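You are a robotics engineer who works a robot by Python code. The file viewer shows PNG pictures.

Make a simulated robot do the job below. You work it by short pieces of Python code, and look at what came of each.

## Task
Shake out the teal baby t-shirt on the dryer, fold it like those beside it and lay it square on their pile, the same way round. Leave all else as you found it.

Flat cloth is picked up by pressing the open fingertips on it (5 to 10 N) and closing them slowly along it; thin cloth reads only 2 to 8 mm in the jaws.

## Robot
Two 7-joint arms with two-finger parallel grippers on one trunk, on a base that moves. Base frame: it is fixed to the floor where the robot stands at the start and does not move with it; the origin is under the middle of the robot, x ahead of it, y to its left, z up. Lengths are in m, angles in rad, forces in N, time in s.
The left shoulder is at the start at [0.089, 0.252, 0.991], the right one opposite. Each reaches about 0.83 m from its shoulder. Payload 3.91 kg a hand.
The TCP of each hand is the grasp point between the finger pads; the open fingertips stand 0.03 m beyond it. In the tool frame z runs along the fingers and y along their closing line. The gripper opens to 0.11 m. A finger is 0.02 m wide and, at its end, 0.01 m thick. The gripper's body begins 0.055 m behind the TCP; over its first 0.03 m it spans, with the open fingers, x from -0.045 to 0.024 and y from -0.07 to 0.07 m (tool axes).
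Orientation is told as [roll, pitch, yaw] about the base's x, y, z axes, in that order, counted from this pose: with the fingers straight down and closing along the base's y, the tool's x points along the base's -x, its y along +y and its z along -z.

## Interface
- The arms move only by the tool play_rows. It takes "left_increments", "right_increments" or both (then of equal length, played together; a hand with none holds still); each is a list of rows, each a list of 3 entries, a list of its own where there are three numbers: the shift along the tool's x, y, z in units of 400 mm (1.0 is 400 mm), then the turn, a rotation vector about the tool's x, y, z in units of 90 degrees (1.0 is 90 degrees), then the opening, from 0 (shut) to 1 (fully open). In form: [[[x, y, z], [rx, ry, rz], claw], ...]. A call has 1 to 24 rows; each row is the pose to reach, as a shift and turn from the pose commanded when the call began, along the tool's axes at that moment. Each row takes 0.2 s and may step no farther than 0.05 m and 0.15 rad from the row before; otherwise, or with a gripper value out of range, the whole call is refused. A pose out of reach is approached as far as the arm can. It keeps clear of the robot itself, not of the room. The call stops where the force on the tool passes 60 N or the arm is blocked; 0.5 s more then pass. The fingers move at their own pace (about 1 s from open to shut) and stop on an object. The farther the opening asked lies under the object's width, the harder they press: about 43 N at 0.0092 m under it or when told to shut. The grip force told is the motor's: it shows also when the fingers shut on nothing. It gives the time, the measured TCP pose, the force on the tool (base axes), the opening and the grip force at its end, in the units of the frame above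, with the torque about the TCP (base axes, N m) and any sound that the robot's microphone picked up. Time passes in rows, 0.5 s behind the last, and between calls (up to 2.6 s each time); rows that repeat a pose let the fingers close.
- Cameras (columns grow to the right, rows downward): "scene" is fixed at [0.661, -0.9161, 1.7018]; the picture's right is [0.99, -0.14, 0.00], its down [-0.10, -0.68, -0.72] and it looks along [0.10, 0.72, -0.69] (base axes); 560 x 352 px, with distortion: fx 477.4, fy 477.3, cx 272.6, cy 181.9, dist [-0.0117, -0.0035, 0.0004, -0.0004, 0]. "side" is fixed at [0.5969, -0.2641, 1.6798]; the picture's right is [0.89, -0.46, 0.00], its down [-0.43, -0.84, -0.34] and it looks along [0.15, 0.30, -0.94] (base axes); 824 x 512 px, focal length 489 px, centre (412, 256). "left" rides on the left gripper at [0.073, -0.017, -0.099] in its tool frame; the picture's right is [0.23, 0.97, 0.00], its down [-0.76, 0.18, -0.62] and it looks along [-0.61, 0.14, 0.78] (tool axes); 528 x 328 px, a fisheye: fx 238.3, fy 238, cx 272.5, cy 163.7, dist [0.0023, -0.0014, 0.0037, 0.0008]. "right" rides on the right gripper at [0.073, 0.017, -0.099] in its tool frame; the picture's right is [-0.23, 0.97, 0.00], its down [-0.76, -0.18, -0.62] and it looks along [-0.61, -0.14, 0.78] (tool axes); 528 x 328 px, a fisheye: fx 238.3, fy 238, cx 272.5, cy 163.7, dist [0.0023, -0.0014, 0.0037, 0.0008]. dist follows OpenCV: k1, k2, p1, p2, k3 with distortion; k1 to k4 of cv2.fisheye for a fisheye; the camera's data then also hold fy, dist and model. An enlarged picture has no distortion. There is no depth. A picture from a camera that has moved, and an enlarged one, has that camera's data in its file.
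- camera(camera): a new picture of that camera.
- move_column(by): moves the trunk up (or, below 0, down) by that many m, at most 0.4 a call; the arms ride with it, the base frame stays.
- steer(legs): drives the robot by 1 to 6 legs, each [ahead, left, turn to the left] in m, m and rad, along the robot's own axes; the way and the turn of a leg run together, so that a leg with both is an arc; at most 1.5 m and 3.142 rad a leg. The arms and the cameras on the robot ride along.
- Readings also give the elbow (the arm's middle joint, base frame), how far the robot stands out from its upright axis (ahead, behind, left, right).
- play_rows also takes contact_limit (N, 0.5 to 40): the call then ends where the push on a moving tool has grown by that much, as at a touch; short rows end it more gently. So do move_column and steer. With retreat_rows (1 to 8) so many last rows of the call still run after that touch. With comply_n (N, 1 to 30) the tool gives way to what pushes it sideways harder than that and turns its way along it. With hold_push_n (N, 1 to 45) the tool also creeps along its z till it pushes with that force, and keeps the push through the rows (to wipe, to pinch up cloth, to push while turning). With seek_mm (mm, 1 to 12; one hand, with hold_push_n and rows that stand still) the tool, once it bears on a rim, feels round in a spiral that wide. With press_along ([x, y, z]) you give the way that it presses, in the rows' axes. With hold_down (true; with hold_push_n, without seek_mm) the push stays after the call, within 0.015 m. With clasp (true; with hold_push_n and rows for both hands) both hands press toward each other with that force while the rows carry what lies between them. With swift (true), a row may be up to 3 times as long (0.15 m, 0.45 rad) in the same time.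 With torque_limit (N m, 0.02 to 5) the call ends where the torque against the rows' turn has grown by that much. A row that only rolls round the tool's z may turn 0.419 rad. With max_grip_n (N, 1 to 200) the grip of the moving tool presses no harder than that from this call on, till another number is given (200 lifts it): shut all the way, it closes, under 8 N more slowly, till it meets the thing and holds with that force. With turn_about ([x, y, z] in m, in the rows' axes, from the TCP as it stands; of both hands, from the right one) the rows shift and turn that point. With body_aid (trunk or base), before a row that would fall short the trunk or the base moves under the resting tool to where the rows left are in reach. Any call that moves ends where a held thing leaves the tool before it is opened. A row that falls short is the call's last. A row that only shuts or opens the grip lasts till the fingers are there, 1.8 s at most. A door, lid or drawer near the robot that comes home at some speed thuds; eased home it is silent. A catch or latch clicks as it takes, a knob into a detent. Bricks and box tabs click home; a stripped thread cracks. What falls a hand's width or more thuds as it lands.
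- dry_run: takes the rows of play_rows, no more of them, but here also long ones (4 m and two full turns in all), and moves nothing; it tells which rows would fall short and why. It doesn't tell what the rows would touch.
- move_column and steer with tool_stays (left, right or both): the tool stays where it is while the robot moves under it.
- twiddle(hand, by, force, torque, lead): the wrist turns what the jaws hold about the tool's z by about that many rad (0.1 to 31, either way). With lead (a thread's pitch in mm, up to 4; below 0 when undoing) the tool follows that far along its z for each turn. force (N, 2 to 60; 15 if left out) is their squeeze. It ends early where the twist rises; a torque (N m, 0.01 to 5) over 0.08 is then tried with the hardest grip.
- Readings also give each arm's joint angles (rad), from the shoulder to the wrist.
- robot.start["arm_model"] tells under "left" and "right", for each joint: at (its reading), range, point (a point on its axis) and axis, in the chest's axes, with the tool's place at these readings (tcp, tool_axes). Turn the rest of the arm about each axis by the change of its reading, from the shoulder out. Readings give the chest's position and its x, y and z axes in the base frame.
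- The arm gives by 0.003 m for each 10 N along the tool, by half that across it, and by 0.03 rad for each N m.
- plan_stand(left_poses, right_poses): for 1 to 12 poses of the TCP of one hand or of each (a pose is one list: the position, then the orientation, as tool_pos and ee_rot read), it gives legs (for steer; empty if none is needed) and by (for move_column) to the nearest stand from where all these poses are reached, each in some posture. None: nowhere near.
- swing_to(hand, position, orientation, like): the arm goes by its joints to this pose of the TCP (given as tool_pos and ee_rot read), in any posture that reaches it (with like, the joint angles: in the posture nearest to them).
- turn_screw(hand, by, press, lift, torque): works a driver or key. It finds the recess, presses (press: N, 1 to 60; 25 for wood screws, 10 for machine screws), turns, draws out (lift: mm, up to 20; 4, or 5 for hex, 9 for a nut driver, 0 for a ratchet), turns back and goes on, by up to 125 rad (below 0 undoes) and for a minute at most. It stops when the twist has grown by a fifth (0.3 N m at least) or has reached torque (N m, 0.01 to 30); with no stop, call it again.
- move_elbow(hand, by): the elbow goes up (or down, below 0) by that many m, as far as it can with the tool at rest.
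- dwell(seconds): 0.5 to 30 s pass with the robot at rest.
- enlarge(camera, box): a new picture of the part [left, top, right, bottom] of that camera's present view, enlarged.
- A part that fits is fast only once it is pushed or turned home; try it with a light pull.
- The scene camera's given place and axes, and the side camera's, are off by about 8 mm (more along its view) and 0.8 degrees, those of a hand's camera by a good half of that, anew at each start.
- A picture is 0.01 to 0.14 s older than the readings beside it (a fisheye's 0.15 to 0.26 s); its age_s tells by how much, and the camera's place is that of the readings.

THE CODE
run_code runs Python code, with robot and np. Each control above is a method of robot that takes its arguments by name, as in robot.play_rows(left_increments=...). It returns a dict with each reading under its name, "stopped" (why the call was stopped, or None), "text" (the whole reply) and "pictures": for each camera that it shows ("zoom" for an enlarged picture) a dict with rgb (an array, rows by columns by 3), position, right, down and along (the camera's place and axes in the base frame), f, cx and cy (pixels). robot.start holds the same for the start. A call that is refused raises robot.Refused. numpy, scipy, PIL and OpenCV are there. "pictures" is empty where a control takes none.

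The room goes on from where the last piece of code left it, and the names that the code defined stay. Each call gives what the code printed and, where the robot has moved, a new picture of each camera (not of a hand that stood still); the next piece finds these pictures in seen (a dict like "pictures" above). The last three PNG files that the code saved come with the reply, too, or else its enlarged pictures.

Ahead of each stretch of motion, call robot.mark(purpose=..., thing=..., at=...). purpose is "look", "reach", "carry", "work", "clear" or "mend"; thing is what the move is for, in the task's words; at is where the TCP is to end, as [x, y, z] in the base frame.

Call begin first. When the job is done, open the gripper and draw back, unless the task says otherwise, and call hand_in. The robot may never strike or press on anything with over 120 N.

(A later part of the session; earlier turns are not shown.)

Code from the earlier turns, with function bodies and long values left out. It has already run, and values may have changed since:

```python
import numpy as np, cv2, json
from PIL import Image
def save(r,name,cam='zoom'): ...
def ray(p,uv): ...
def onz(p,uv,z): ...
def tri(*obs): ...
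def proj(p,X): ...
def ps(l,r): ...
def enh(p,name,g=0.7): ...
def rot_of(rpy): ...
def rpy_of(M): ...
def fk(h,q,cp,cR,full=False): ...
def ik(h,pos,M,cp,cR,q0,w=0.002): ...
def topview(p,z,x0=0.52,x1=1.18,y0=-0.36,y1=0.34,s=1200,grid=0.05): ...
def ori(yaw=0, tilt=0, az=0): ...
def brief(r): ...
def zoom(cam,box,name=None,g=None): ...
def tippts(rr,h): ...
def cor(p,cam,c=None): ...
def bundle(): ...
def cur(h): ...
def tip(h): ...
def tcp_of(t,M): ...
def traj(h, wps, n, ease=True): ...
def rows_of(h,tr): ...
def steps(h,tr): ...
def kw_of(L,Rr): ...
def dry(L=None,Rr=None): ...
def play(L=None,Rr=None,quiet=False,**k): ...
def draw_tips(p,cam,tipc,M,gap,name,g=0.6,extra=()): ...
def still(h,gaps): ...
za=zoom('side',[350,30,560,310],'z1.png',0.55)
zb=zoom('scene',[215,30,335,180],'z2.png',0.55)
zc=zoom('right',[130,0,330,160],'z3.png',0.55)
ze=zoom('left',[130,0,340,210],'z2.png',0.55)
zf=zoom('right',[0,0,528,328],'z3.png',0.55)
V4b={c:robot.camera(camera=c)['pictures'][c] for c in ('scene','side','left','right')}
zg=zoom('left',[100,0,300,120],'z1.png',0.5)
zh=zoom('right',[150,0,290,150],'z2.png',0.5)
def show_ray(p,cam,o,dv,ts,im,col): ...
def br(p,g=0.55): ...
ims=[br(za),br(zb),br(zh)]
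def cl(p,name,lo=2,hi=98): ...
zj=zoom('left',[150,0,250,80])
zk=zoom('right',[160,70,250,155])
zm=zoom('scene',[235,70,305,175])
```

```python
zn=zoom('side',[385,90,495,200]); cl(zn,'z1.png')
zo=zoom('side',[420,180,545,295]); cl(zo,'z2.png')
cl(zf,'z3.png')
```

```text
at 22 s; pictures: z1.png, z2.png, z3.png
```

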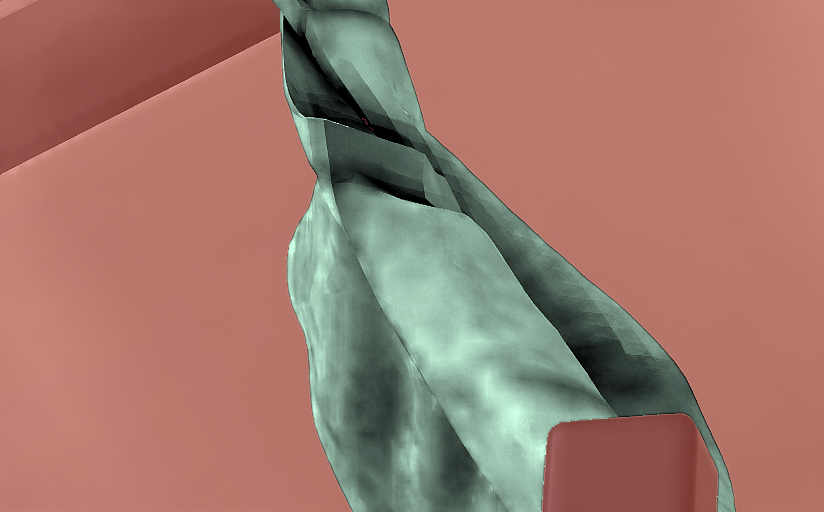

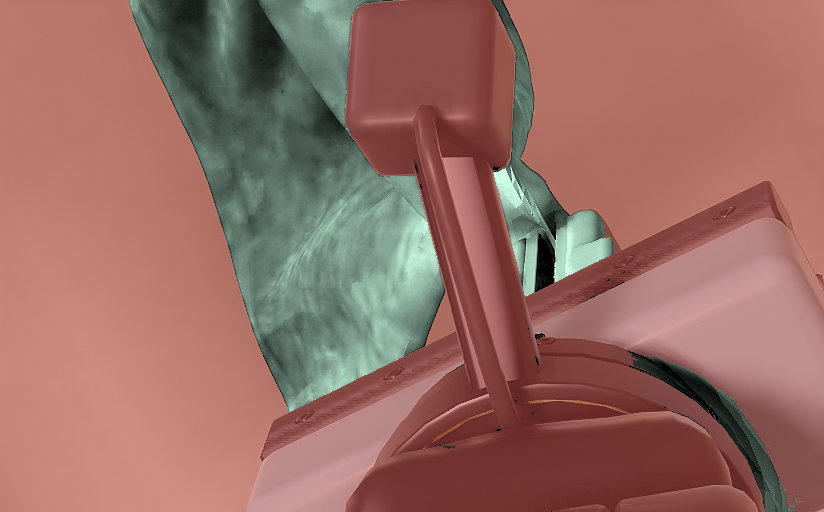

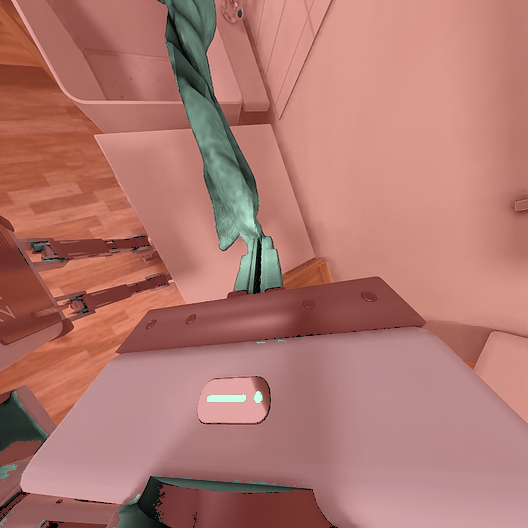

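```python
tl=tip('left'); trr=tip('right')
HL2=ori(-90,55,130)
L=traj('left',[(0.2,tl,None,0),(1,(0.81,0.05,1.33),HL2,0)],16)
Rr=traj('right',[(0.2,trr,None,0.035),(0.55,(0.75,-0.22,1.16),ori(-75,38,225),0.05),(1,(0.70,-0.25,1.0),ori(-45,30,215),0.05)],16)
x=dry(L,Rr)
if 'every row is in reach' in x['text']:
    robot.mark(purpose='mend',thing='teal baby t-shirt (let the twisted sleeve unwind)',at=L[-1][0].tolist())
    r=play(L,Rr)
```

```text
L steps (np.float64(0.017), 0.024)
R steps (np.float64(0.027), 0.098)
every row is in reach
stopped: None t 26.3
left tip [0.809  0.0516 1.3312] rpy [  42.6  -38.7 -105.5] F [-1.2, 0.2, -1.2] gap 0.0032 grip 43.0 q [ 2.67  0.69 -1.28  1.64  1.88 -1.23 -0.41]
right tip [ 0.7004 -0.2502  0.9973] rpy [ 29.6  -5.  -46.6] F [-0.4, -0.7, 0.5] gap 0.05 grip 0.2 q [ 1.9   1.23 -1.06  2.48 -1.65  1.41 -1.09]
["left joints allow a turn about the tool's z of: [2.618, -3.491]", "right joints allow a turn about the tool's z of: [4.014, -1.92]"]
at 27 s; pictures: scene, right, left, side
```

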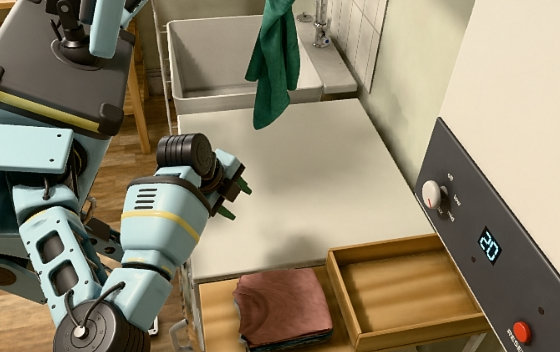

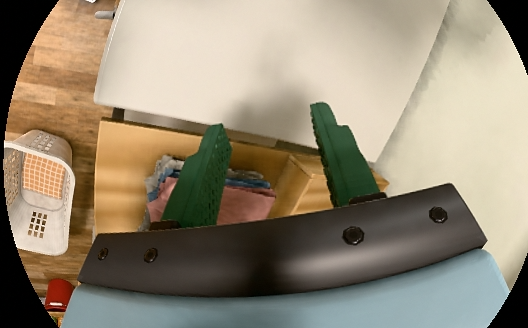

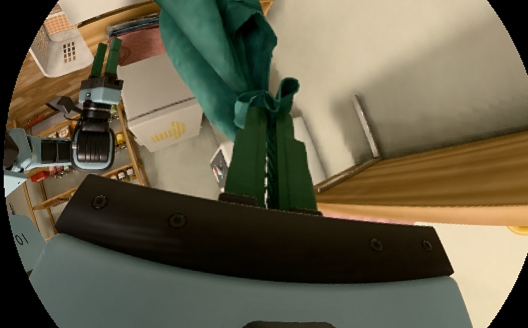

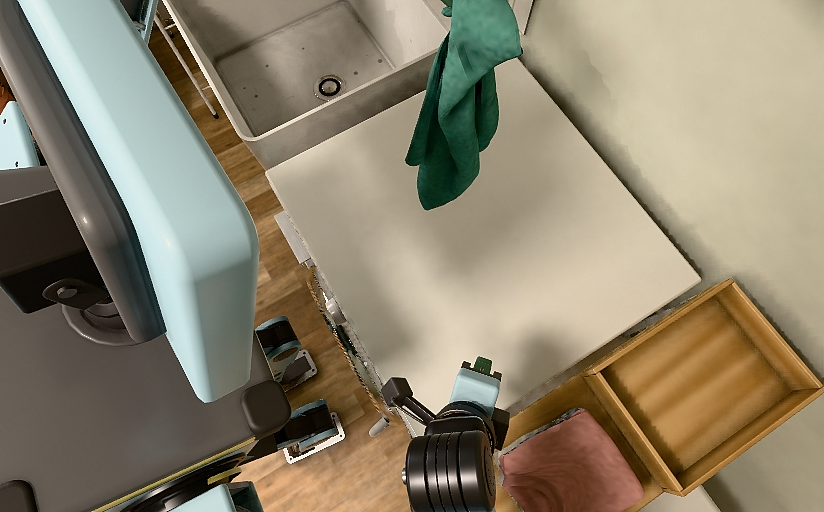

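```python
V5=dict(seen); r5=r
za=zoom('side',[385,0,545,220],'z1.png',0.55)
zb=zoom('scene',[225,0,320,140],'z2.png',0.55)
zc=zoom('left',[130,0,330,150],'z3.png',0.55)
```

```text
at 29 s; pictures: z1.png, z2.png, z3.png
```

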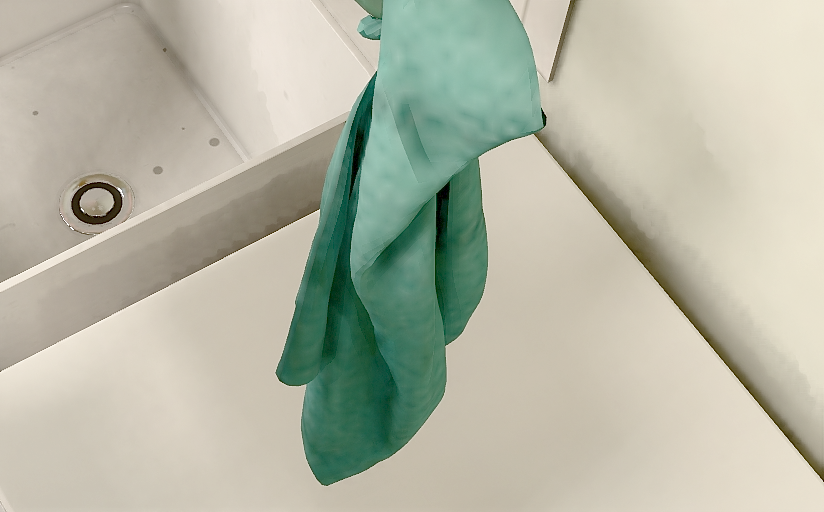

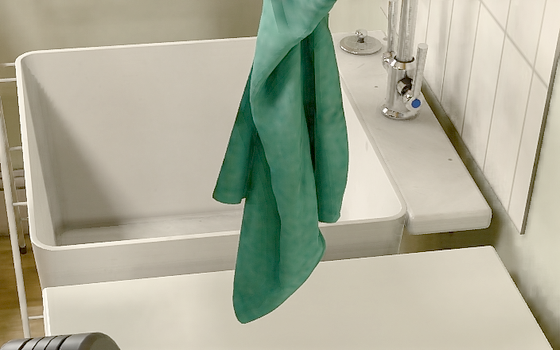

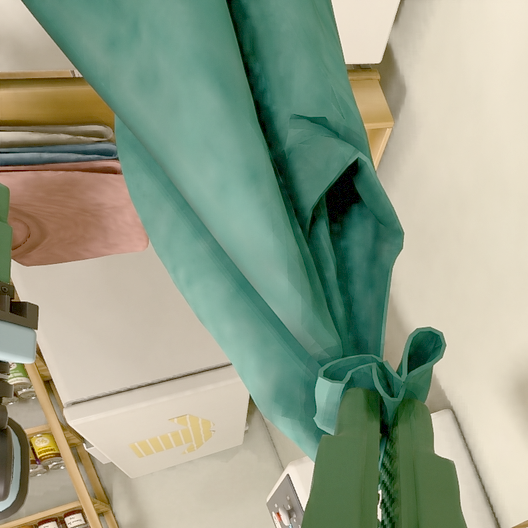

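```python
for n,a,b in [('low',(243,323),(326,485)),('left',(213,199),(277,374)),('right',(335,222),(452,343)),('mid',(325,245),(446,385)),('bend',(252,100),(353,275))]:
    print(n,tri((cor(zb,'scene'),a),(cor(za,'side'),b)))
print('peak',tri((cor(zc,'left'),(403,235)),(cor(za,'side'),(545,122))))
zd=zoom('left',[0,0,528,328],'z1.png',0.55)
ze=zoom('left',[225,10,305,110],'z2.png',0.5)
zf=zoom('side',[430,0,535,90],'z3.png',0.7)
```

```text
low (array([0.7666, 0.0157, 0.9811]), [0.0013683551752791492, 0.001368355175279004])
left (array([0.7425, 0.0378, 1.1106]), [0.00015964371656034248, 0.00015964371656031507])
right (array([0.8529, 0.0203, 1.088 ]), [0.002741026551280021, 0.0027410265512800556])
mid (array([0.8409, 0.0034, 1.0746]), [0.002959405607604606, 0.0029594056076049802])
bend (array([0.7731, 0.0108, 1.2205]), [0.0022627470922113287, 0.0022627470922112866])
peak (array([0.8705, 0.018 , 1.2555]), [0.004182647514543345, 0.004182647514543188])
at 29 s; pictures: z1.png, z2.png, z3.png
```

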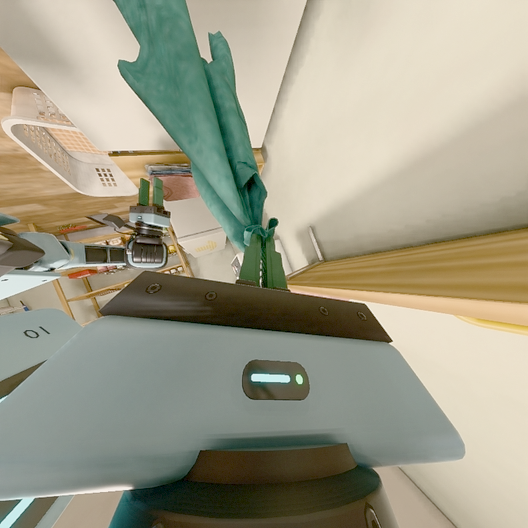

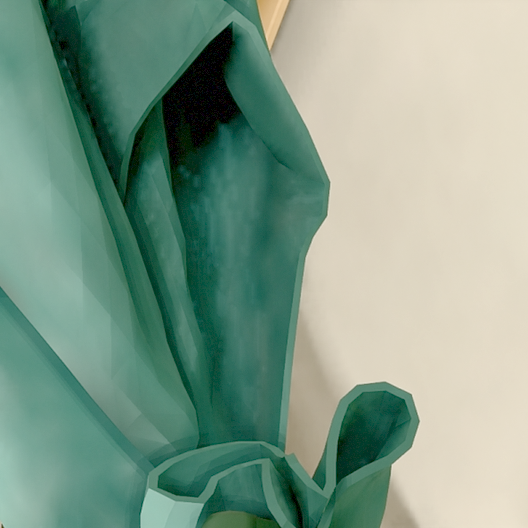

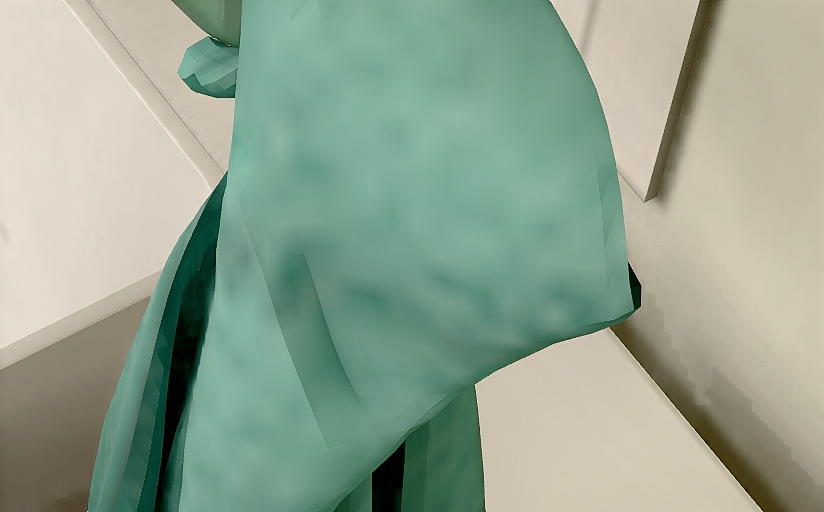

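```python
ims=[br(za),br(zb)]
cols=[(255,0,0),(0,0,255),(255,0,255),(255,128,0),(0,0,0)]
for uv,col in zip([(283,440),(325,200),(238,15),(128,170),(200,440)],cols):
    o,dv=ray(cor(ze,'left'),uv); ts=np.arange(0.15,0.36,0.0125)
    print(uv,[np.round(o+t*dv,3) for t in (0.2,0.25,0.3)])
    for im,p,c in zip(ims,(za,zb),('side','scene')): show_ray(p,c,o,dv,ts,im,col)
for i,im in enumerate(ims): Image.fromarray(im).save('z%d.png'%(i+1))
zg=zoom('scene',[245,0,310,45]); cl(zg,'z3.png')
```

```text
(283, 440) [array([0.842, 0.009, 1.296]), array([ 0.866, -0.033,  1.282]), array([ 0.89 , -0.074,  1.268])]
(325, 200) [array([0.855, 0.032, 1.264]), array([ 0.882, -0.004,  1.242]), array([ 0.908, -0.04 ,  1.22 ])]
(238, 15) [array([0.844, 0.043, 1.239]), array([0.868, 0.01 , 1.21 ]), array([ 0.892, -0.023,  1.182])]
(128, 170) [array([0.825, 0.023, 1.249]), array([ 0.845, -0.015,  1.223]), array([ 0.864, -0.053,  1.197])]
(200, 440) [array([0.828, 0.004, 1.291]), array([ 0.848, -0.039,  1.275]), array([ 0.869, -0.082,  1.26 ])]
at 29 s; pictures: z1.png, z2.png, z3.png
```

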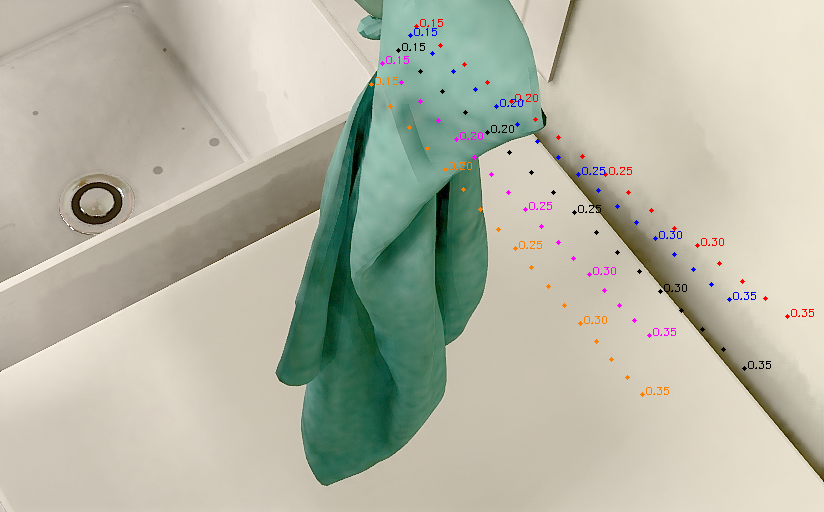

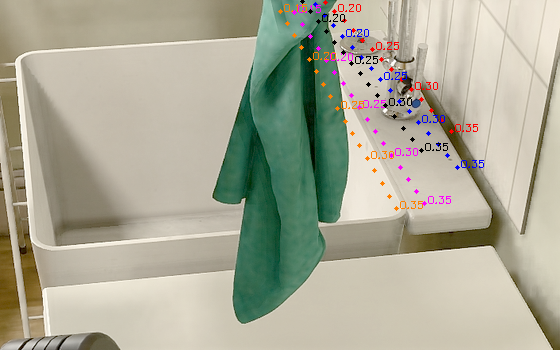

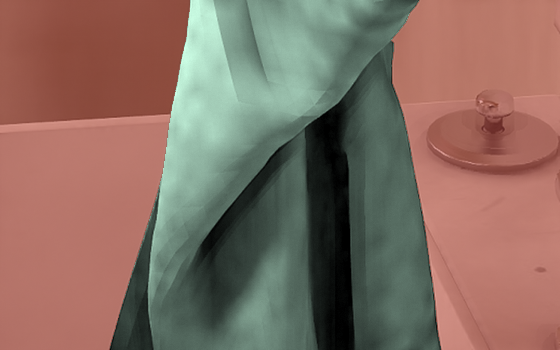

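```python
ML3=ori(35,38,150)
L=traj('left',[(1,(0.79,-0.05,1.245),ML3,0)],22)
x=dry(L,None)
q,e1,e2=ik('left',L[-1][0],L[-1][1],np.array(r['chest position']),np.array(r['chest axes']).T,np.array(r['left_joint angles']))
print(q,e1,e2,fk('left',q,np.array(r['chest position']),np.array(r['chest axes']).T,True)[2])
print('cam',L[-1][0]+ML3@np.array([0.073,-0.017,-0.099]))
print('head',tri((cor(V5['side'],'side'),(205,400)),(cor(V5['scene'],'scene'),(100,58))))
```

```text
L steps (np.float64(0.008), 0.119)
every row is in reach
[ 2.9321  0.3328 -1.6878  1.6235  1.9159 -1.2316  1.9597] 3.074807864325238e-05 0.00032519713402175213 [array([0.3573, 0.1521, 1.1129]), array([0.3573, 0.2221, 1.1129]), array([0.4189, 0.2547, 1.1844]), array([0.5716, 0.3026, 1.3563]), array([0.6169, 0.2171, 1.3909]), array([0.6728, 0.0177, 1.4184]), array([0.702 , 0.0008, 1.375 ])]
cam [ 0.674  -0.0677  1.3371]
head (array([ 0.4754, -0.1726,  1.3004]), [0.007539298517772753, 0.007539298517772803])
at 29 s; pictures: scene, side
```

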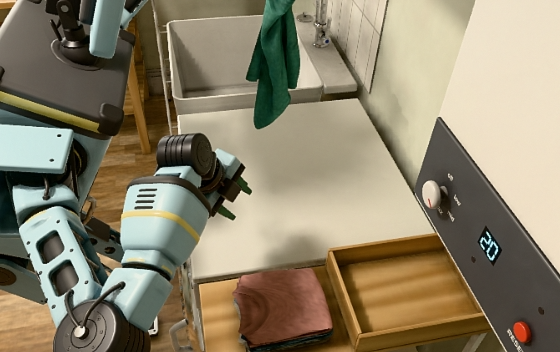

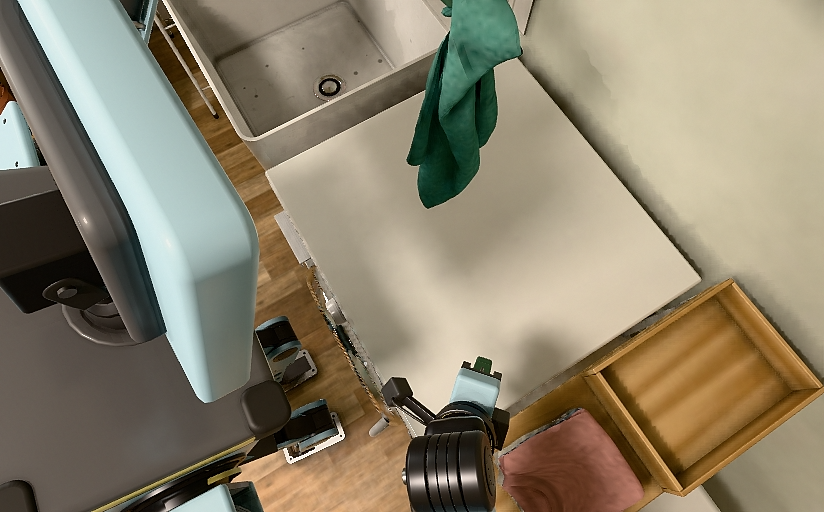

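```python
robot.mark(purpose='mend',thing='teal baby t-shirt (turn it to lay it open)',at=L[-1][0].tolist())
r=play(L,None)
```

```text
stopped: None t 34.0
left tip [ 0.7905 -0.0496  1.2451] rpy [-35.5 -15.   39.9] F [0.1, -0.2, 0.1] gap 0.0032 grip 43.0 q [ 2.67  0.32 -1.35  1.63  1.67 -1.48  2.02]
right tip [ 0.7005 -0.25    0.9977] rpy [ 29.6  -4.9 -46.8] F [-0.4, 0.3, 0.4] gap 0.05 grip 0.0 q [ 1.9   1.23 -1.06  2.48 -1.65  1.41 -1.09]
["left joints allow a turn about the tool's z of: [4.887, -1.047]"]
at 34 s; pictures: scene, left, side
```

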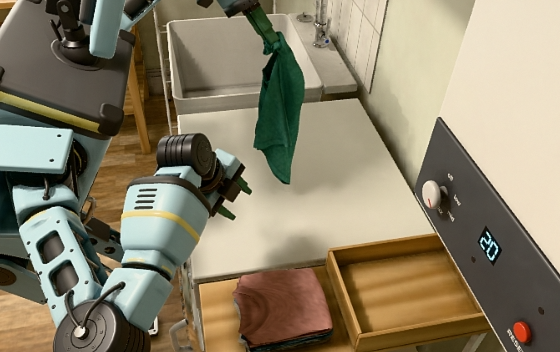

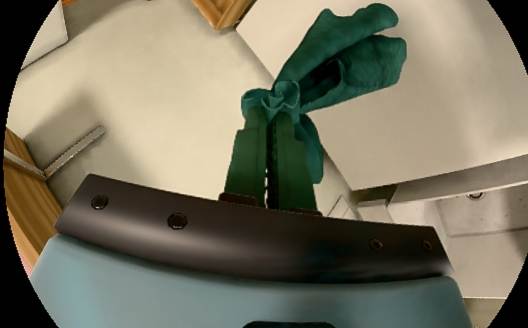

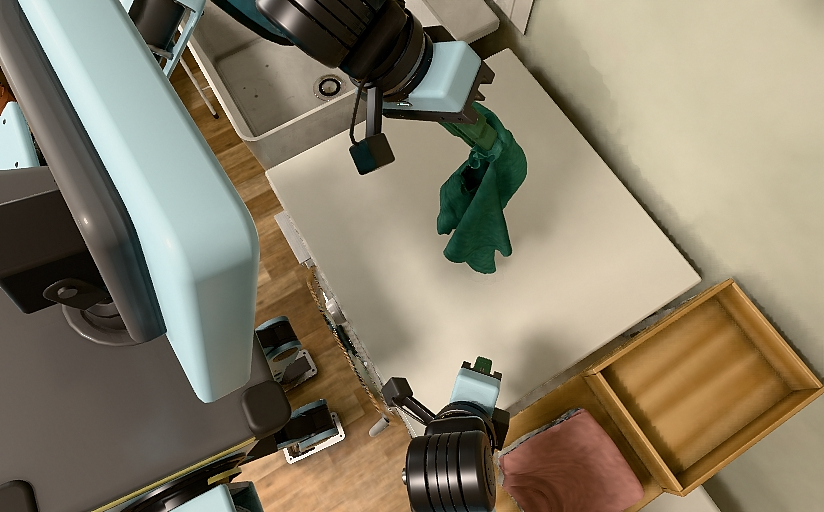

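```python
V6=dict(seen); r6=r
za=zoom('side',[420,100,545,280],'z1.png',0.5)
zb=zoom('scene',[240,20,320,190],'z2.png',0.5)
zc=zoom('left',[235,0,420,150],'z3.png',0.5)
```

```text
at 36 s; pictures: z1.png, z2.png, z3.png
```

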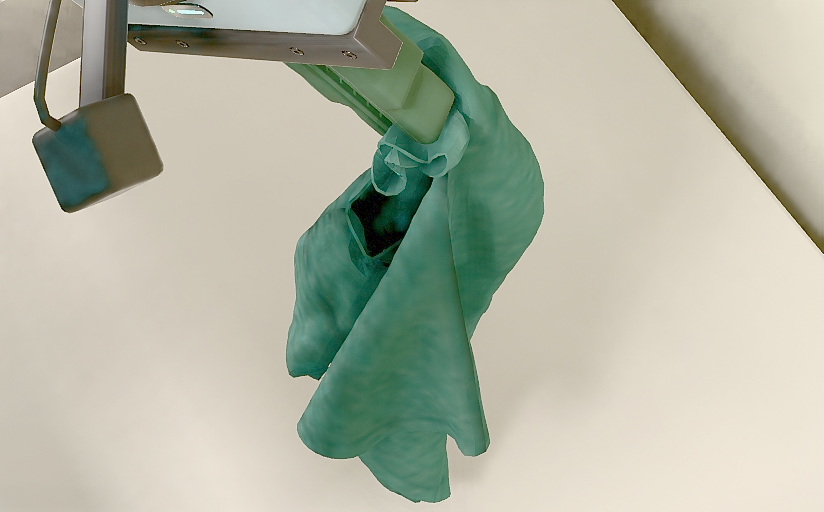

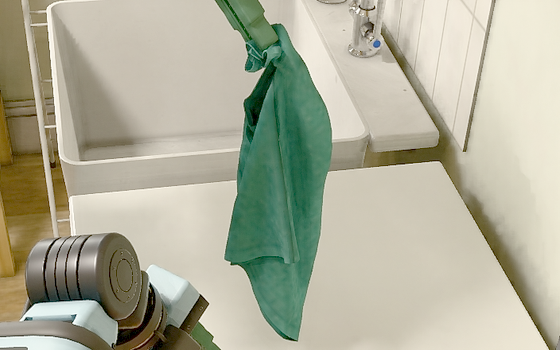

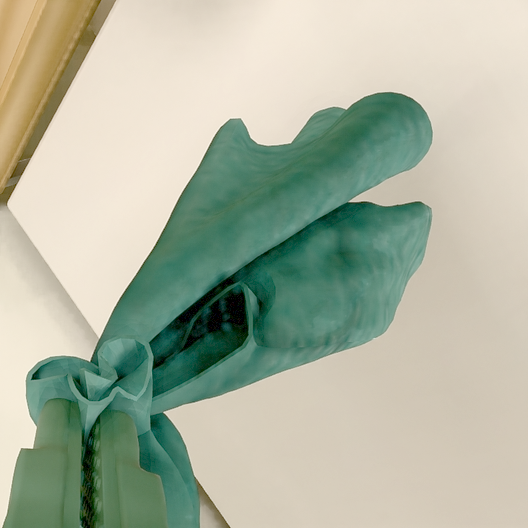

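```python
A,B,C=cor(za,'side'),cor(zb,'scene'),cor(zc,'left')
print('H1',tri((A,(486,452)),(B,(298,262)),(C,(235,120))))
print('cone',tri((A,(298,432)),(B,(224,260)),(C,(425,115))))
print('H2',tri((A,(448,500)),(B,(298,341)),(C,(335,108))))
print('S2',tri((A,(290,375)),(C,(430,208))))
print('S2b',tri((A,(300,240)),(C,(385,332))))
print('neck1',tri((A,(366,258)),(C,(246,285))))
print('neck2',tri((A,(349,210)),(C,(253,345))))
print('bulge',tri((A,(543,200)),(B,(332,140))))
z1=zoom('side',[445,150,505,205],'z1.png',0.4)
z2=zoom('left',[285,40,365,120],'z2.png',0.4)
z3=zoom('scene',[250,25,305,100],'z3.png',0.45)
```

```text
H1 (array([ 0.8161, -0.1242,  1.0315]), [0.0012214648071881453, 0.004986258597600559, 0.004689808464673394])
cone (array([ 0.7474, -0.0678,  0.9998]), [0.003952125468999725, 0.0017581040328013041, 0.003426596715742805])
H2 (array([ 0.8213, -0.1114,  0.9   ]), [0.003891332695365849, 0.007609031973068067, 0.011189668732259688])
S2 (array([ 0.761 , -0.0317,  0.9931]), [0.0015728065855000392, 0.0015728065855001338])
S2b (array([ 0.7768, -0.0004,  1.075 ]), [0.0014877638793877694, 0.0014877638793876406])
neck1 (array([ 0.7731, -0.0573,  1.1631]), [0.0012615677353335405, 0.0012615677353336467])
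neck2 (array([ 0.7729, -0.0407,  1.1772]), [0.0013063359668169505, 0.0013063359668168664])
bulge (array([ 0.861 , -0.0616,  1.1433]), [0.000542338932699752, 0.0005423389327000824])
at 36 s; pictures: z1.png, z2.png, z3.png
```

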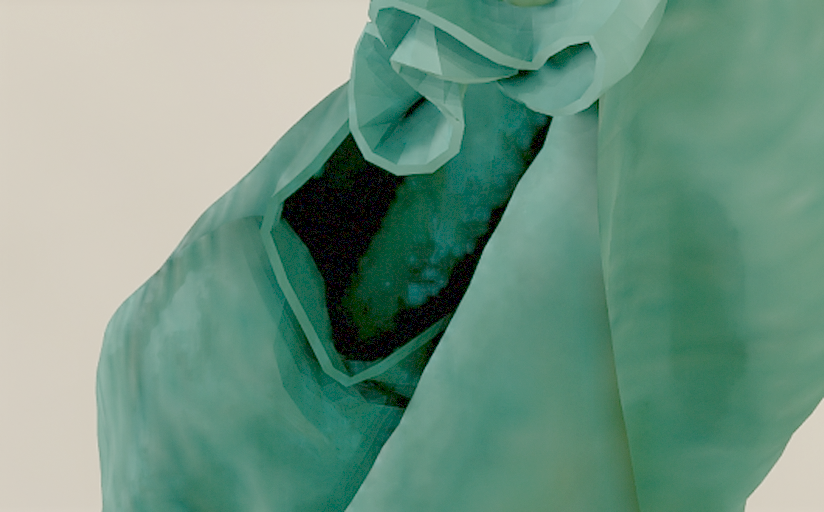

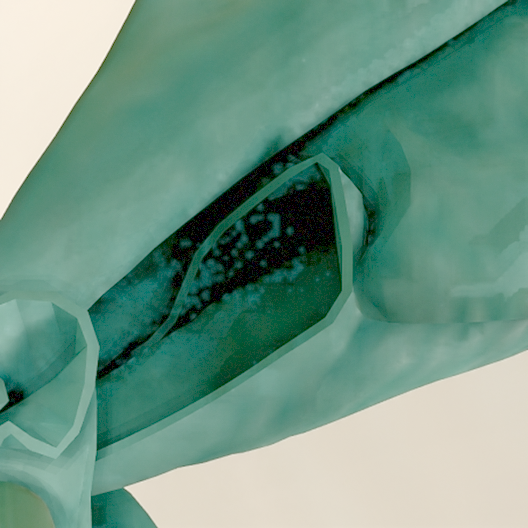

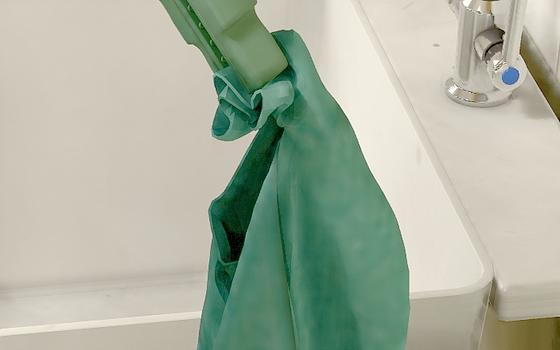

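```python
z1=zoom('side',[450,230,520,280],'z1.png',0.45)
z2=zoom('scene',[248,135,312,190],'z2.png',0.45)
z3=zoom('left',[310,0,400,40],'z3.png',0.45)
```

```text
at 36 s; pictures: z1.png, z2.png, z3.png
```

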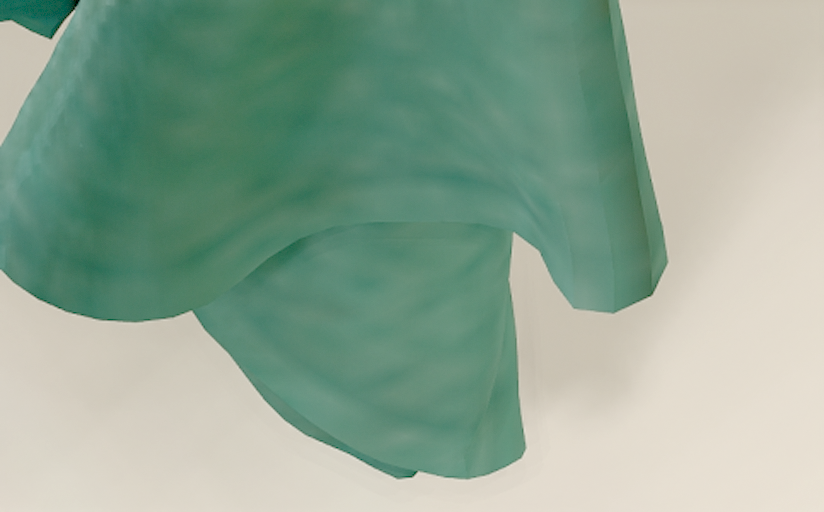

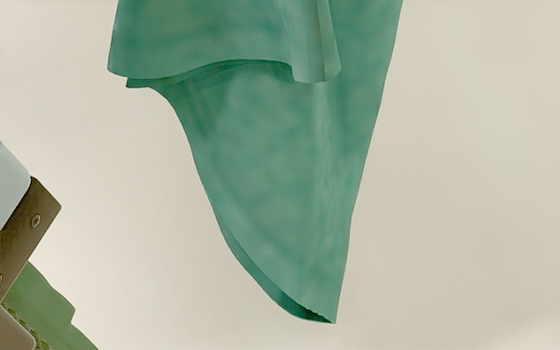

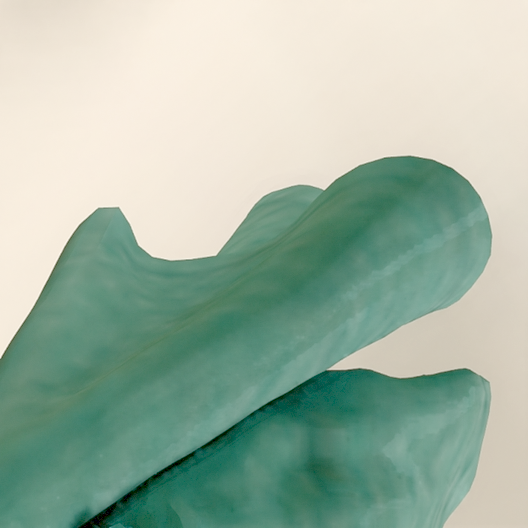

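```python
def match(pA,polyA,pB,polyB,n=200):
    polyB=np.array(polyB,float); s=np.linspace(0,len(polyB)-1,n)
    pb=np.stack([np.interp(s,range(len(polyB)),polyB[:,i]) for i in(0,1)],1)
    for a in polyA:
        res=[tri((pA,a),(pB,b)) for b in pb]; e=np.array([x[1][0] for x in res]); i=e.argmin()
        print(a,np.round(pb[i]),res[i][0],round(e[i],4))
A,B=cor(z1,'side'),cor(z2,'scene')
print('hem')
match(B,[(333,322),(300,298),(265,272),(235,245),(210,205),(188,145)],A,[(525,455),(470,478),(420,470),(350,440),(280,398),(230,355),(195,315)])
print('seam')
match(B,[(336,315),(345,260),(352,215),(365,165),(380,100)],A,[(525,455),(517,360),(510,280),(512,232)])
print('H1 hem')
match(B,[(340,72),(325,81),(295,80),(280,62),(230,60),(170,76),(110,72)],A,[(667,262),(652,295),(613,312),(574,308),(540,250),(505,230),(420,221),(320,232),(260,270),(195,312),(130,322),(50,303),(0,270)])
```

```text
hem
(333, 322) [525. 455.] [ 0.8267 -0.112   0.9042] 0.0003
(300, 298) [479. 474.] [ 0.8134 -0.1147  0.9209] 0.0
(265, 272) [400. 461.] [ 0.8008 -0.1089  0.9303] 0.0
(235, 245) [307. 414.] [ 0.7912 -0.0961  0.9331] 0.0
(210, 205) [239. 363.] [ 0.7828 -0.0869  0.9459] 0.0
(188, 145) [236. 360.] [ 0.7731 -0.0954  0.9838] 0.0
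seam
(336, 315) [522. 423.] [ 0.8291 -0.107   0.903 ] 0.0
(345, 260) [512. 298.] [ 0.8347 -0.0905  0.9156] 0.0
(352, 215) [512. 232.] [ 0.8364 -0.0848  0.9328] 0.0012
(365, 165) [512. 232.] [ 0.8335 -0.0905  0.9604] 0.0069
(380, 100) [512. 232.] [ 0.8294 -0.0981  0.9957] 0.0137
H1 hem
(340, 72) [667. 262.] [ 0.8205 -0.1227  1.0352] 0.0015
(325, 81) [657. 284.] [ 0.8164 -0.1248  1.034 ] 0.0
(295, 80) [588. 309.] [ 0.8061 -0.1236  1.0344] 0.0
(280, 62) [505. 230.] [ 0.8035 -0.1073  1.0294] 0.0001
(230, 60) [357. 228.] [ 0.7877 -0.0958  1.0224] 0.0001
(170, 76) [212. 301.] [ 0.7664 -0.094   1.0155] 0.0001
(110, 72) [ 30. 290.] [ 0.7468 -0.0781  1.0062] 0.0
at 36 s; pictures: none, as the robot has not moved
```

```python
ML4=ori(45,25,190)
L=traj('left',[(0.22,(0.775,-0.035,1.19),ori(37,35,158),0),(0.5,(0.82,0.05,1.08),None,0),(0.77,(0.88,0.13,0.98),None,0),(1,(0.93,0.19,0.905),ML4,0)],18)
x=dry(L,None)
if 'every row is in reach' in x['text']:
    robot.mark(purpose='mend',thing='teal baby t-shirt (lay it out to reach the hem)',at=L[-1][0].tolist())
    r=play(L,None)
```

```text
L steps (np.float64(0.041), 0.08)
every row is in reach
stopped: None t 40.2
left tip [0.9286 0.1893 0.9045] rpy [-15.1 -20.2  47.7] F [0.1, -0.3, 0.0] gap 0.0031 grip 42.5 q [ 2.19  0.66 -1.78  1.63  1.25 -1.26  1.83]
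right tip [ 0.7004 -0.25    0.9977] rpy [ 29.6  -4.9 -46.8] F [0.6, 0.4, -0.4] gap 0.05 grip 0.0 q [ 1.89  1.23 -1.07  2.48 -1.65  1.41 -1.09]
["left joints allow a turn about the tool's z of: [4.887, -1.222]"]
at 40 s; pictures: scene, left, side
```

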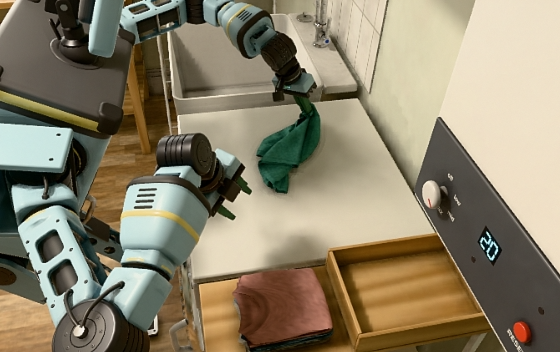

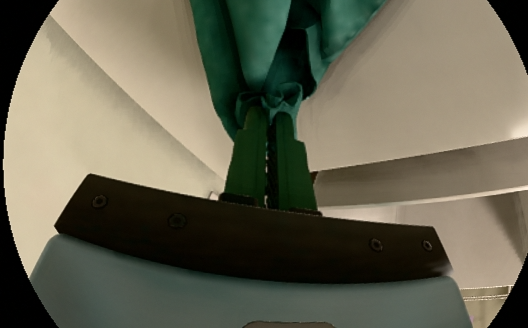

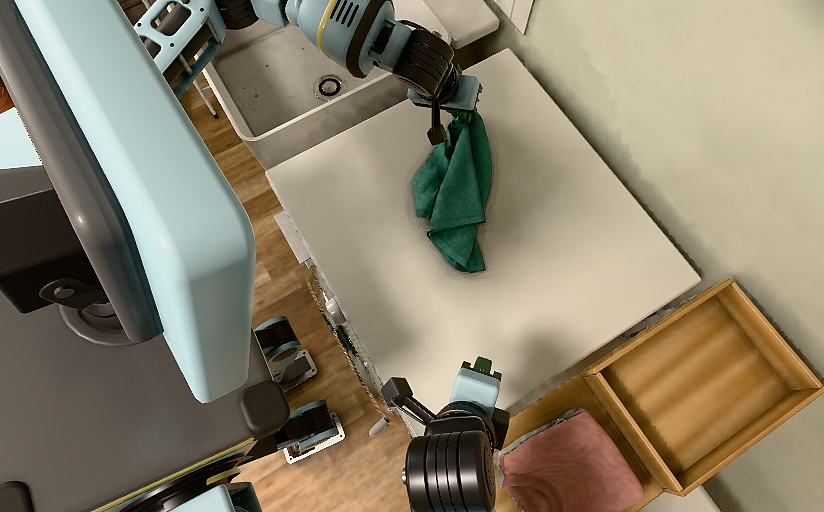

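```python
V7=dict(seen); r7=r
za=zoom('side',[400,105,510,285],'z1.png',0.55)
zb=zoom('scene',[245,100,335,200],'z2.png',0.55)
zt=zoom('side',[400,185,510,285])
zt2=dict(cor(zt,'side')); zt2['rgb']=br(zt,0.6)
Image.fromarray(topview(zt2,0.858,0.72,0.92,-0.11,0.10,3400,0.02)).save('z3.png')
```

```text
at 40 s; pictures: z1.png, z2.png, z3.png
```

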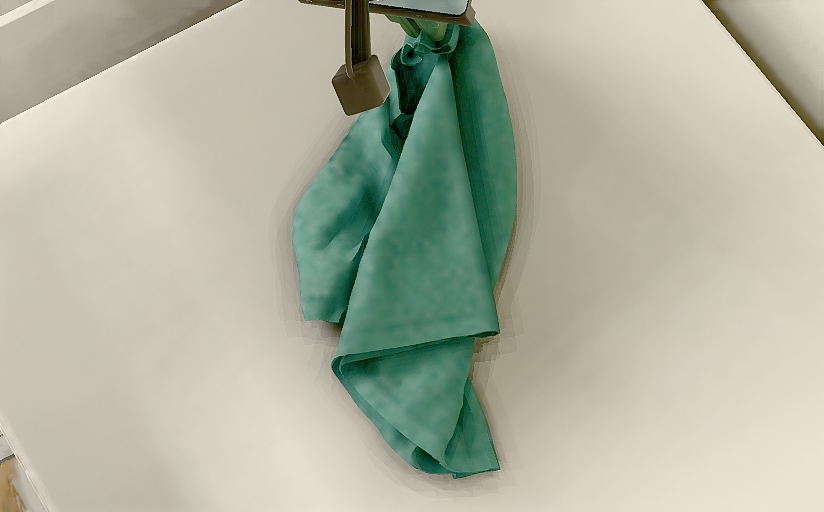

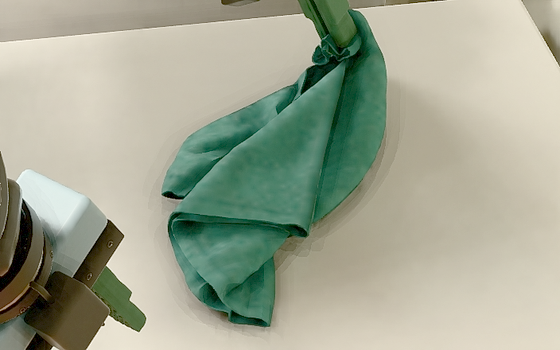

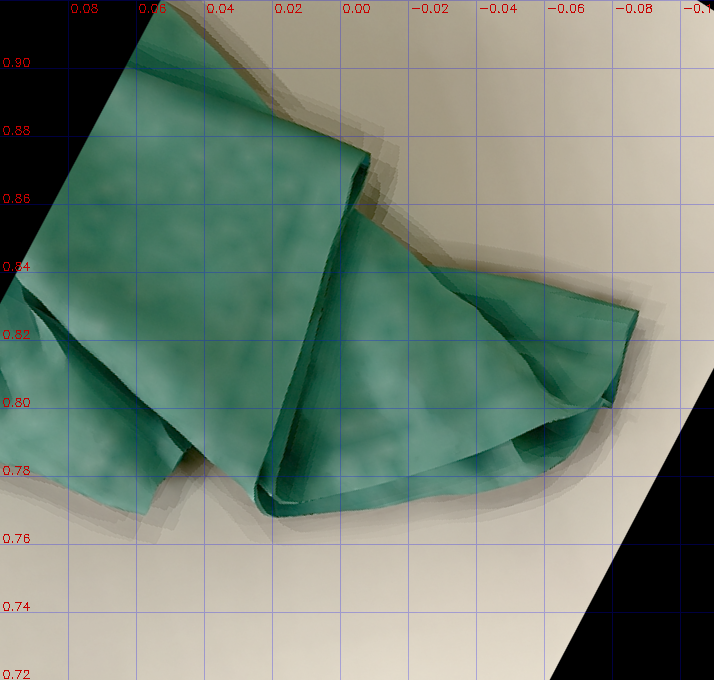

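```python
z1=zoom('side',[430,228,500,280],'z1.png',0.5)
z2=zoom('scene',[255,163,305,198],'z2.png',0.5)
z3=zoom('side',[455,200,505,240],'z3.png',0.5)
```

```text
at 40 s; pictures: z1.png, z2.png, z3.png
```

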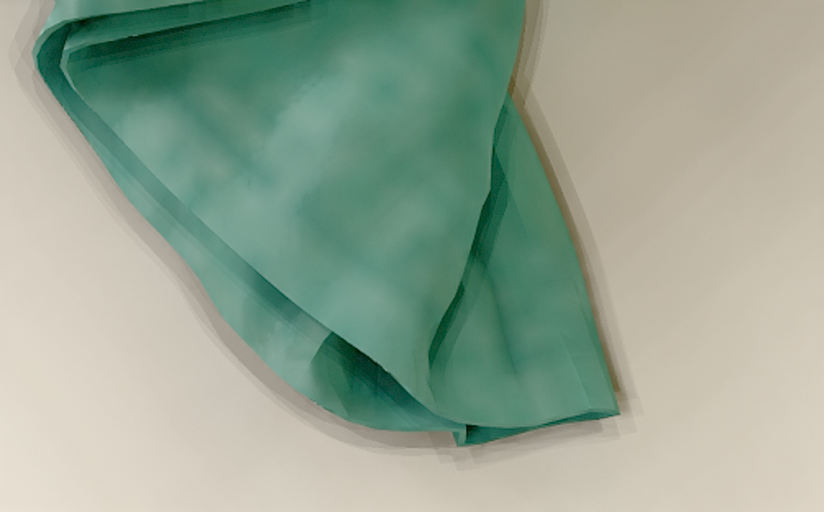

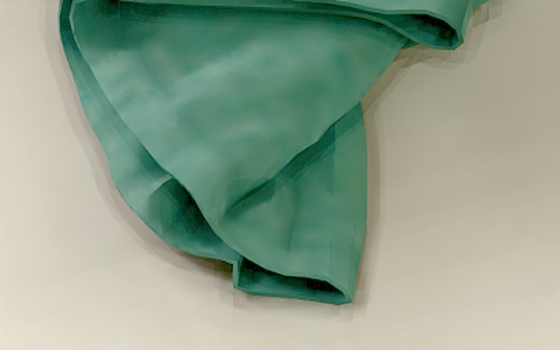

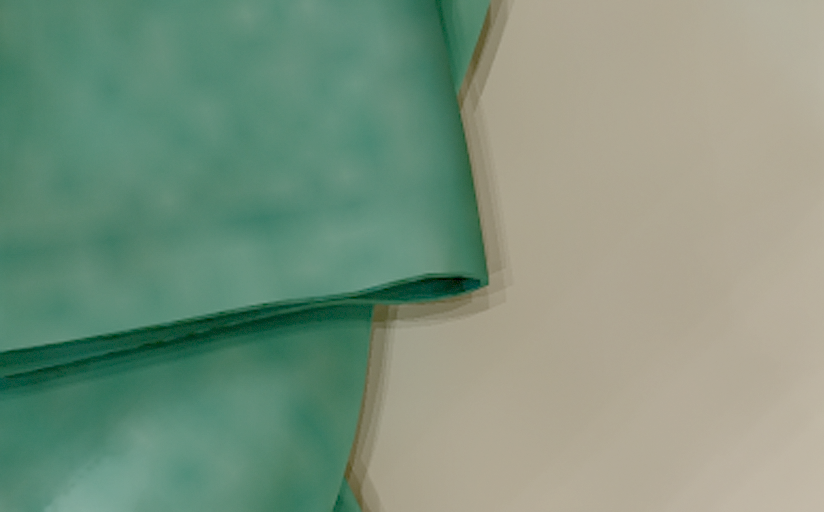

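```python
print('H2',tri((cor(z1,'side'),(619,413)),(cor(z2,'scene'),(351,301))))
print('H1',tri((cor(z3,'side'),(487,284)),(cor(z2,'scene'),(460,47))))
MR=ori(-12)
g2=np.array([0.8264,-0.0608])
Rr=traj('right',[(0.62,(0.81,-0.085,0.93),ori(-15,4,215),0.036),(0.82,(*g2,0.89),MR,0.036),(1,(*g2,0.865),MR,0.036)],12)
x=dry(None,Rr)
if 'every row is in reach' in x['text']:
    robot.mark(purpose='reach',thing='hem corner of the teal baby t-shirt',at=[*g2,0.885])
    r=play(None,Rr)
    zr=zoom('right',[190,40,350,180],'z1.png',0.55)
```

```text
H2 (array([ 0.8302, -0.0867,  0.8532]), [0.00010751810018954691, 0.00010751810018950023])
H1 (array([ 0.8709, -0.0122,  0.8684]), [0.00043483887644448757, 0.00043483887644439986])
R steps (np.float64(0.035), 0.116)
every row is in reach
stopped: None t 43.1
left tip [0.9289 0.189  0.9045] rpy [-15.2 -20.2  47.7] F [1.3, 0.1, 0.4] gap 0.0031 grip 43.0 q [ 2.19  0.66 -1.77  1.63  1.25 -1.26  1.83]
right tip [ 0.825  -0.0594  0.8658] rpy [  0.    0.1 -12. ] F [0.5, 0.1, 0.2] gap 0.0359 grip 0.0 q [ 1.92  0.25 -1.45  1.45 -1.72  1.64 -1.74]
["right joints allow a turn about the tool's z of: [4.887, -1.222]"]
at 43 s; pictures: scene, right, side, z1.png
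```

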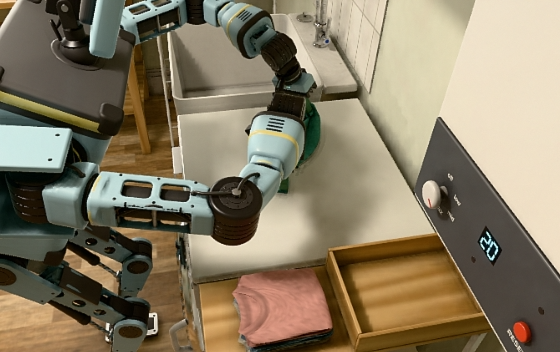

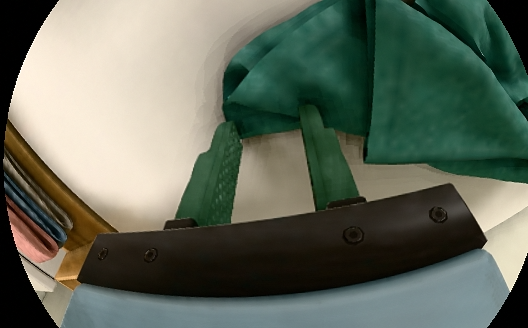

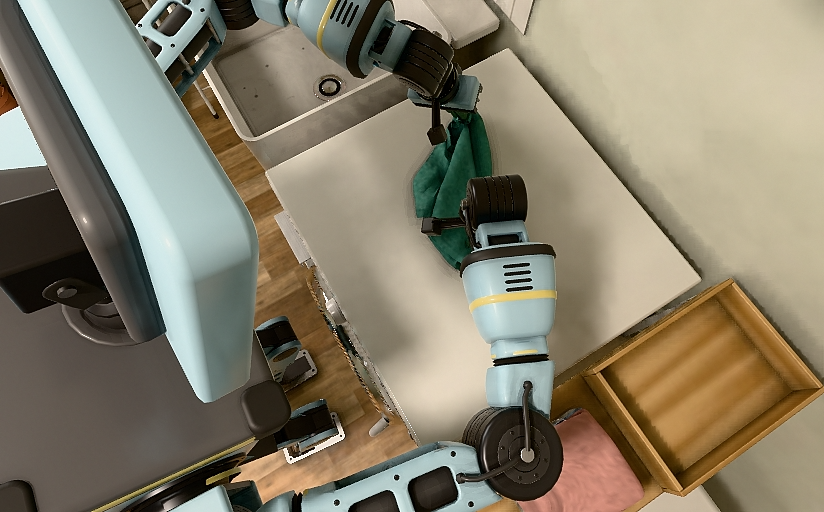

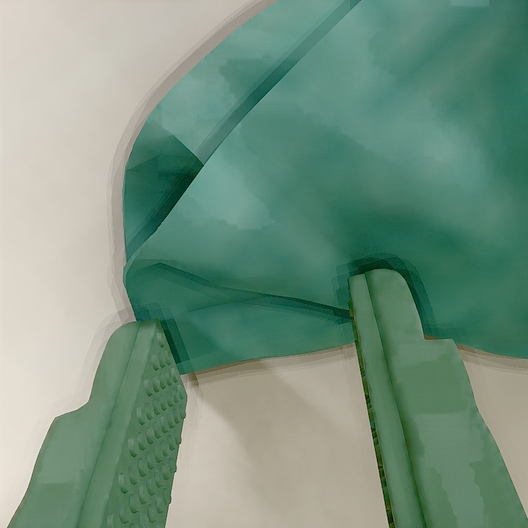

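```python
def pinch_rows(h,g0,shift=(0,0,0),npress=6,nclose=7):
    p,M=cur(h); out=[]
    for i in range(npress): out.append((p+np.array(shift)*min(1,(i+1)/2),M,g0))
    for g in list(np.linspace(g0,0,nclose+1)[1:])+[0]: out.append((p+np.array(shift),M,g))
    return out
robot.mark(purpose='work',thing='hem corner of the teal baby t-shirt',at=[0.828,-0.061,0.885])
r=play(None,pinch_rows('right',0.036,(0.003,-0.0015,0)),hold_push_n=7)
zr=zoom('right',[190,40,350,180],'z1.png',0.55)
```

```text
stopped: None t 51.2
left tip [0.9286 0.189  0.9046] rpy [-15.2 -20.2  47.7] F [0.9, -0.1, -0.2] gap 0.0031 grip 42.9 q [ 2.19  0.66 -1.77  1.63  1.25 -1.26  1.83]
right tip [ 0.8282 -0.0613  0.8539] rpy [  0.1  -0.2 -11.3] F [0.1, 1.5, 7.0] gap 0.0027 grip 43.1 q [ 1.91  0.25 -1.46  1.44 -1.74  1.62 -1.76]
["right joints allow a turn about the tool's z of: [4.887, -1.222]"]
at 51 s; pictures: scene, right, side, z1.png
```

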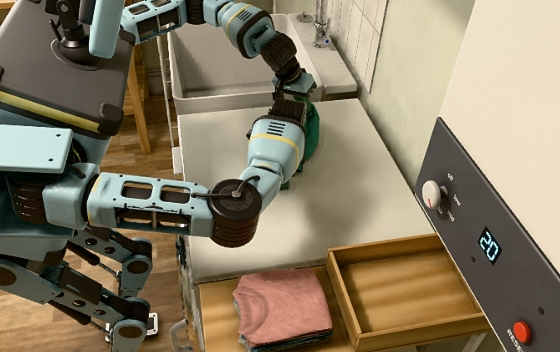

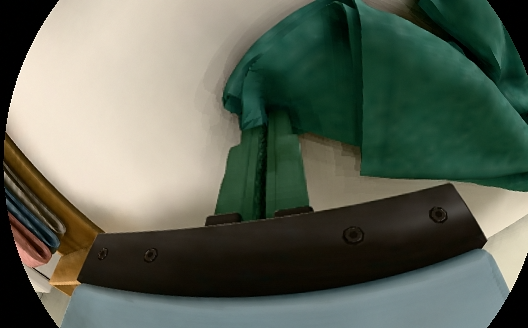

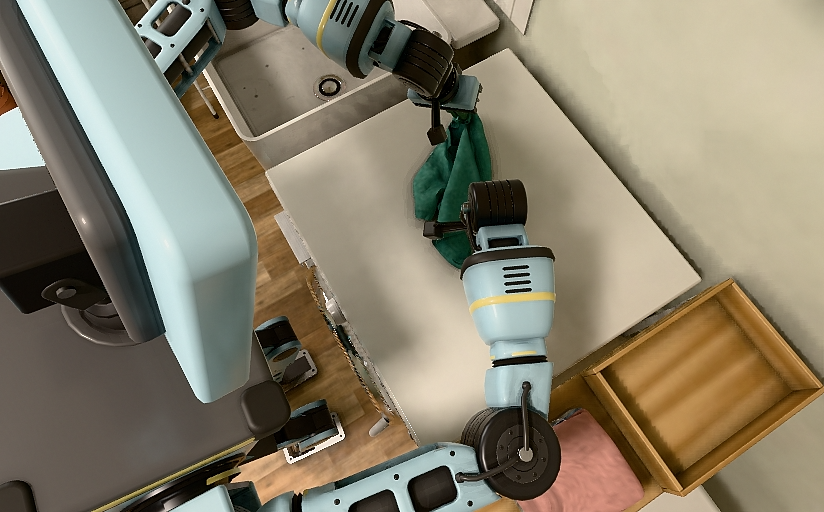

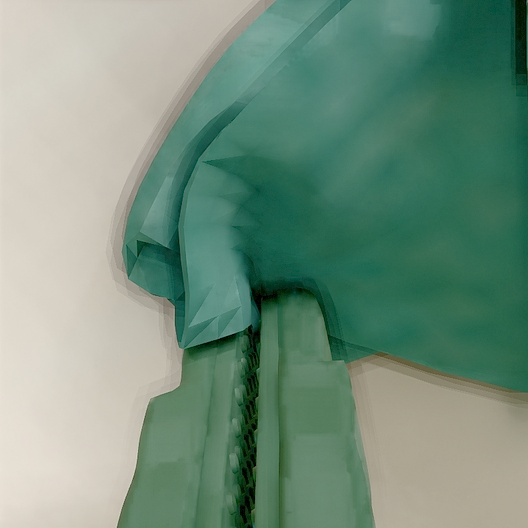

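```python
tl=tip('left')
PL=ori(-90,68,100); HR=ori(-90,45,258)
L=traj('left',[(0.1,tl+[0,0,0.003],None,0.035),(0.3,(0.91,0.21,0.98),ori(12,25,160),0.05),(0.65,(0.85,0.22,1.05),ori(-40,42,120),0.06),(1,(0.81,0.17,1.08),PL,0.06)],24)
Rr=traj('right',[(0.12,tip('right')+[0,0,0.004],None,0),(0.55,(0.825,-0.05,1.07),ori(-50,22,258),0),(1,(0.81,-0.07,1.27),HR,0)],24)
x=dry(L,Rr)
if 'every row is in reach' in x['text'] and steps('left',L)[1]<0.149:
    robot.mark(purpose='work',thing='teal baby t-shirt (lift by the hem corner)',at=Rr[-1][0].tolist())
    r=play(L,Rr)
```

```text
L steps (np.float64(0.023), 0.138)
R steps (np.float64(0.032), 0.093)
every row is in reach
stopped: None t 56.8
left tip [0.812  0.1695 1.0783] rpy [  23.1  -65.7 -104.9] F [-0.4, 0.3, -0.4] gap 0.0605 grip 0.0 q [ 1.91  1.17 -1.22  1.79  2.46 -0.97 -1.16]
right tip [ 0.8108 -0.0686  1.2664] rpy [ 11.4  44.  -85.7] F [0.1, 0.7, -0.3] gap 0.0023 grip 42.7 q [ 2.29  0.43 -0.88  1.42 -1.27  1.6  -0.38]
["left joints allow a turn about the tool's z of: [1.92, -4.363]", "right joints allow a turn about the tool's z of: [3.491, -2.618]"]
at 57 s; pictures: scene, right, left, side
```

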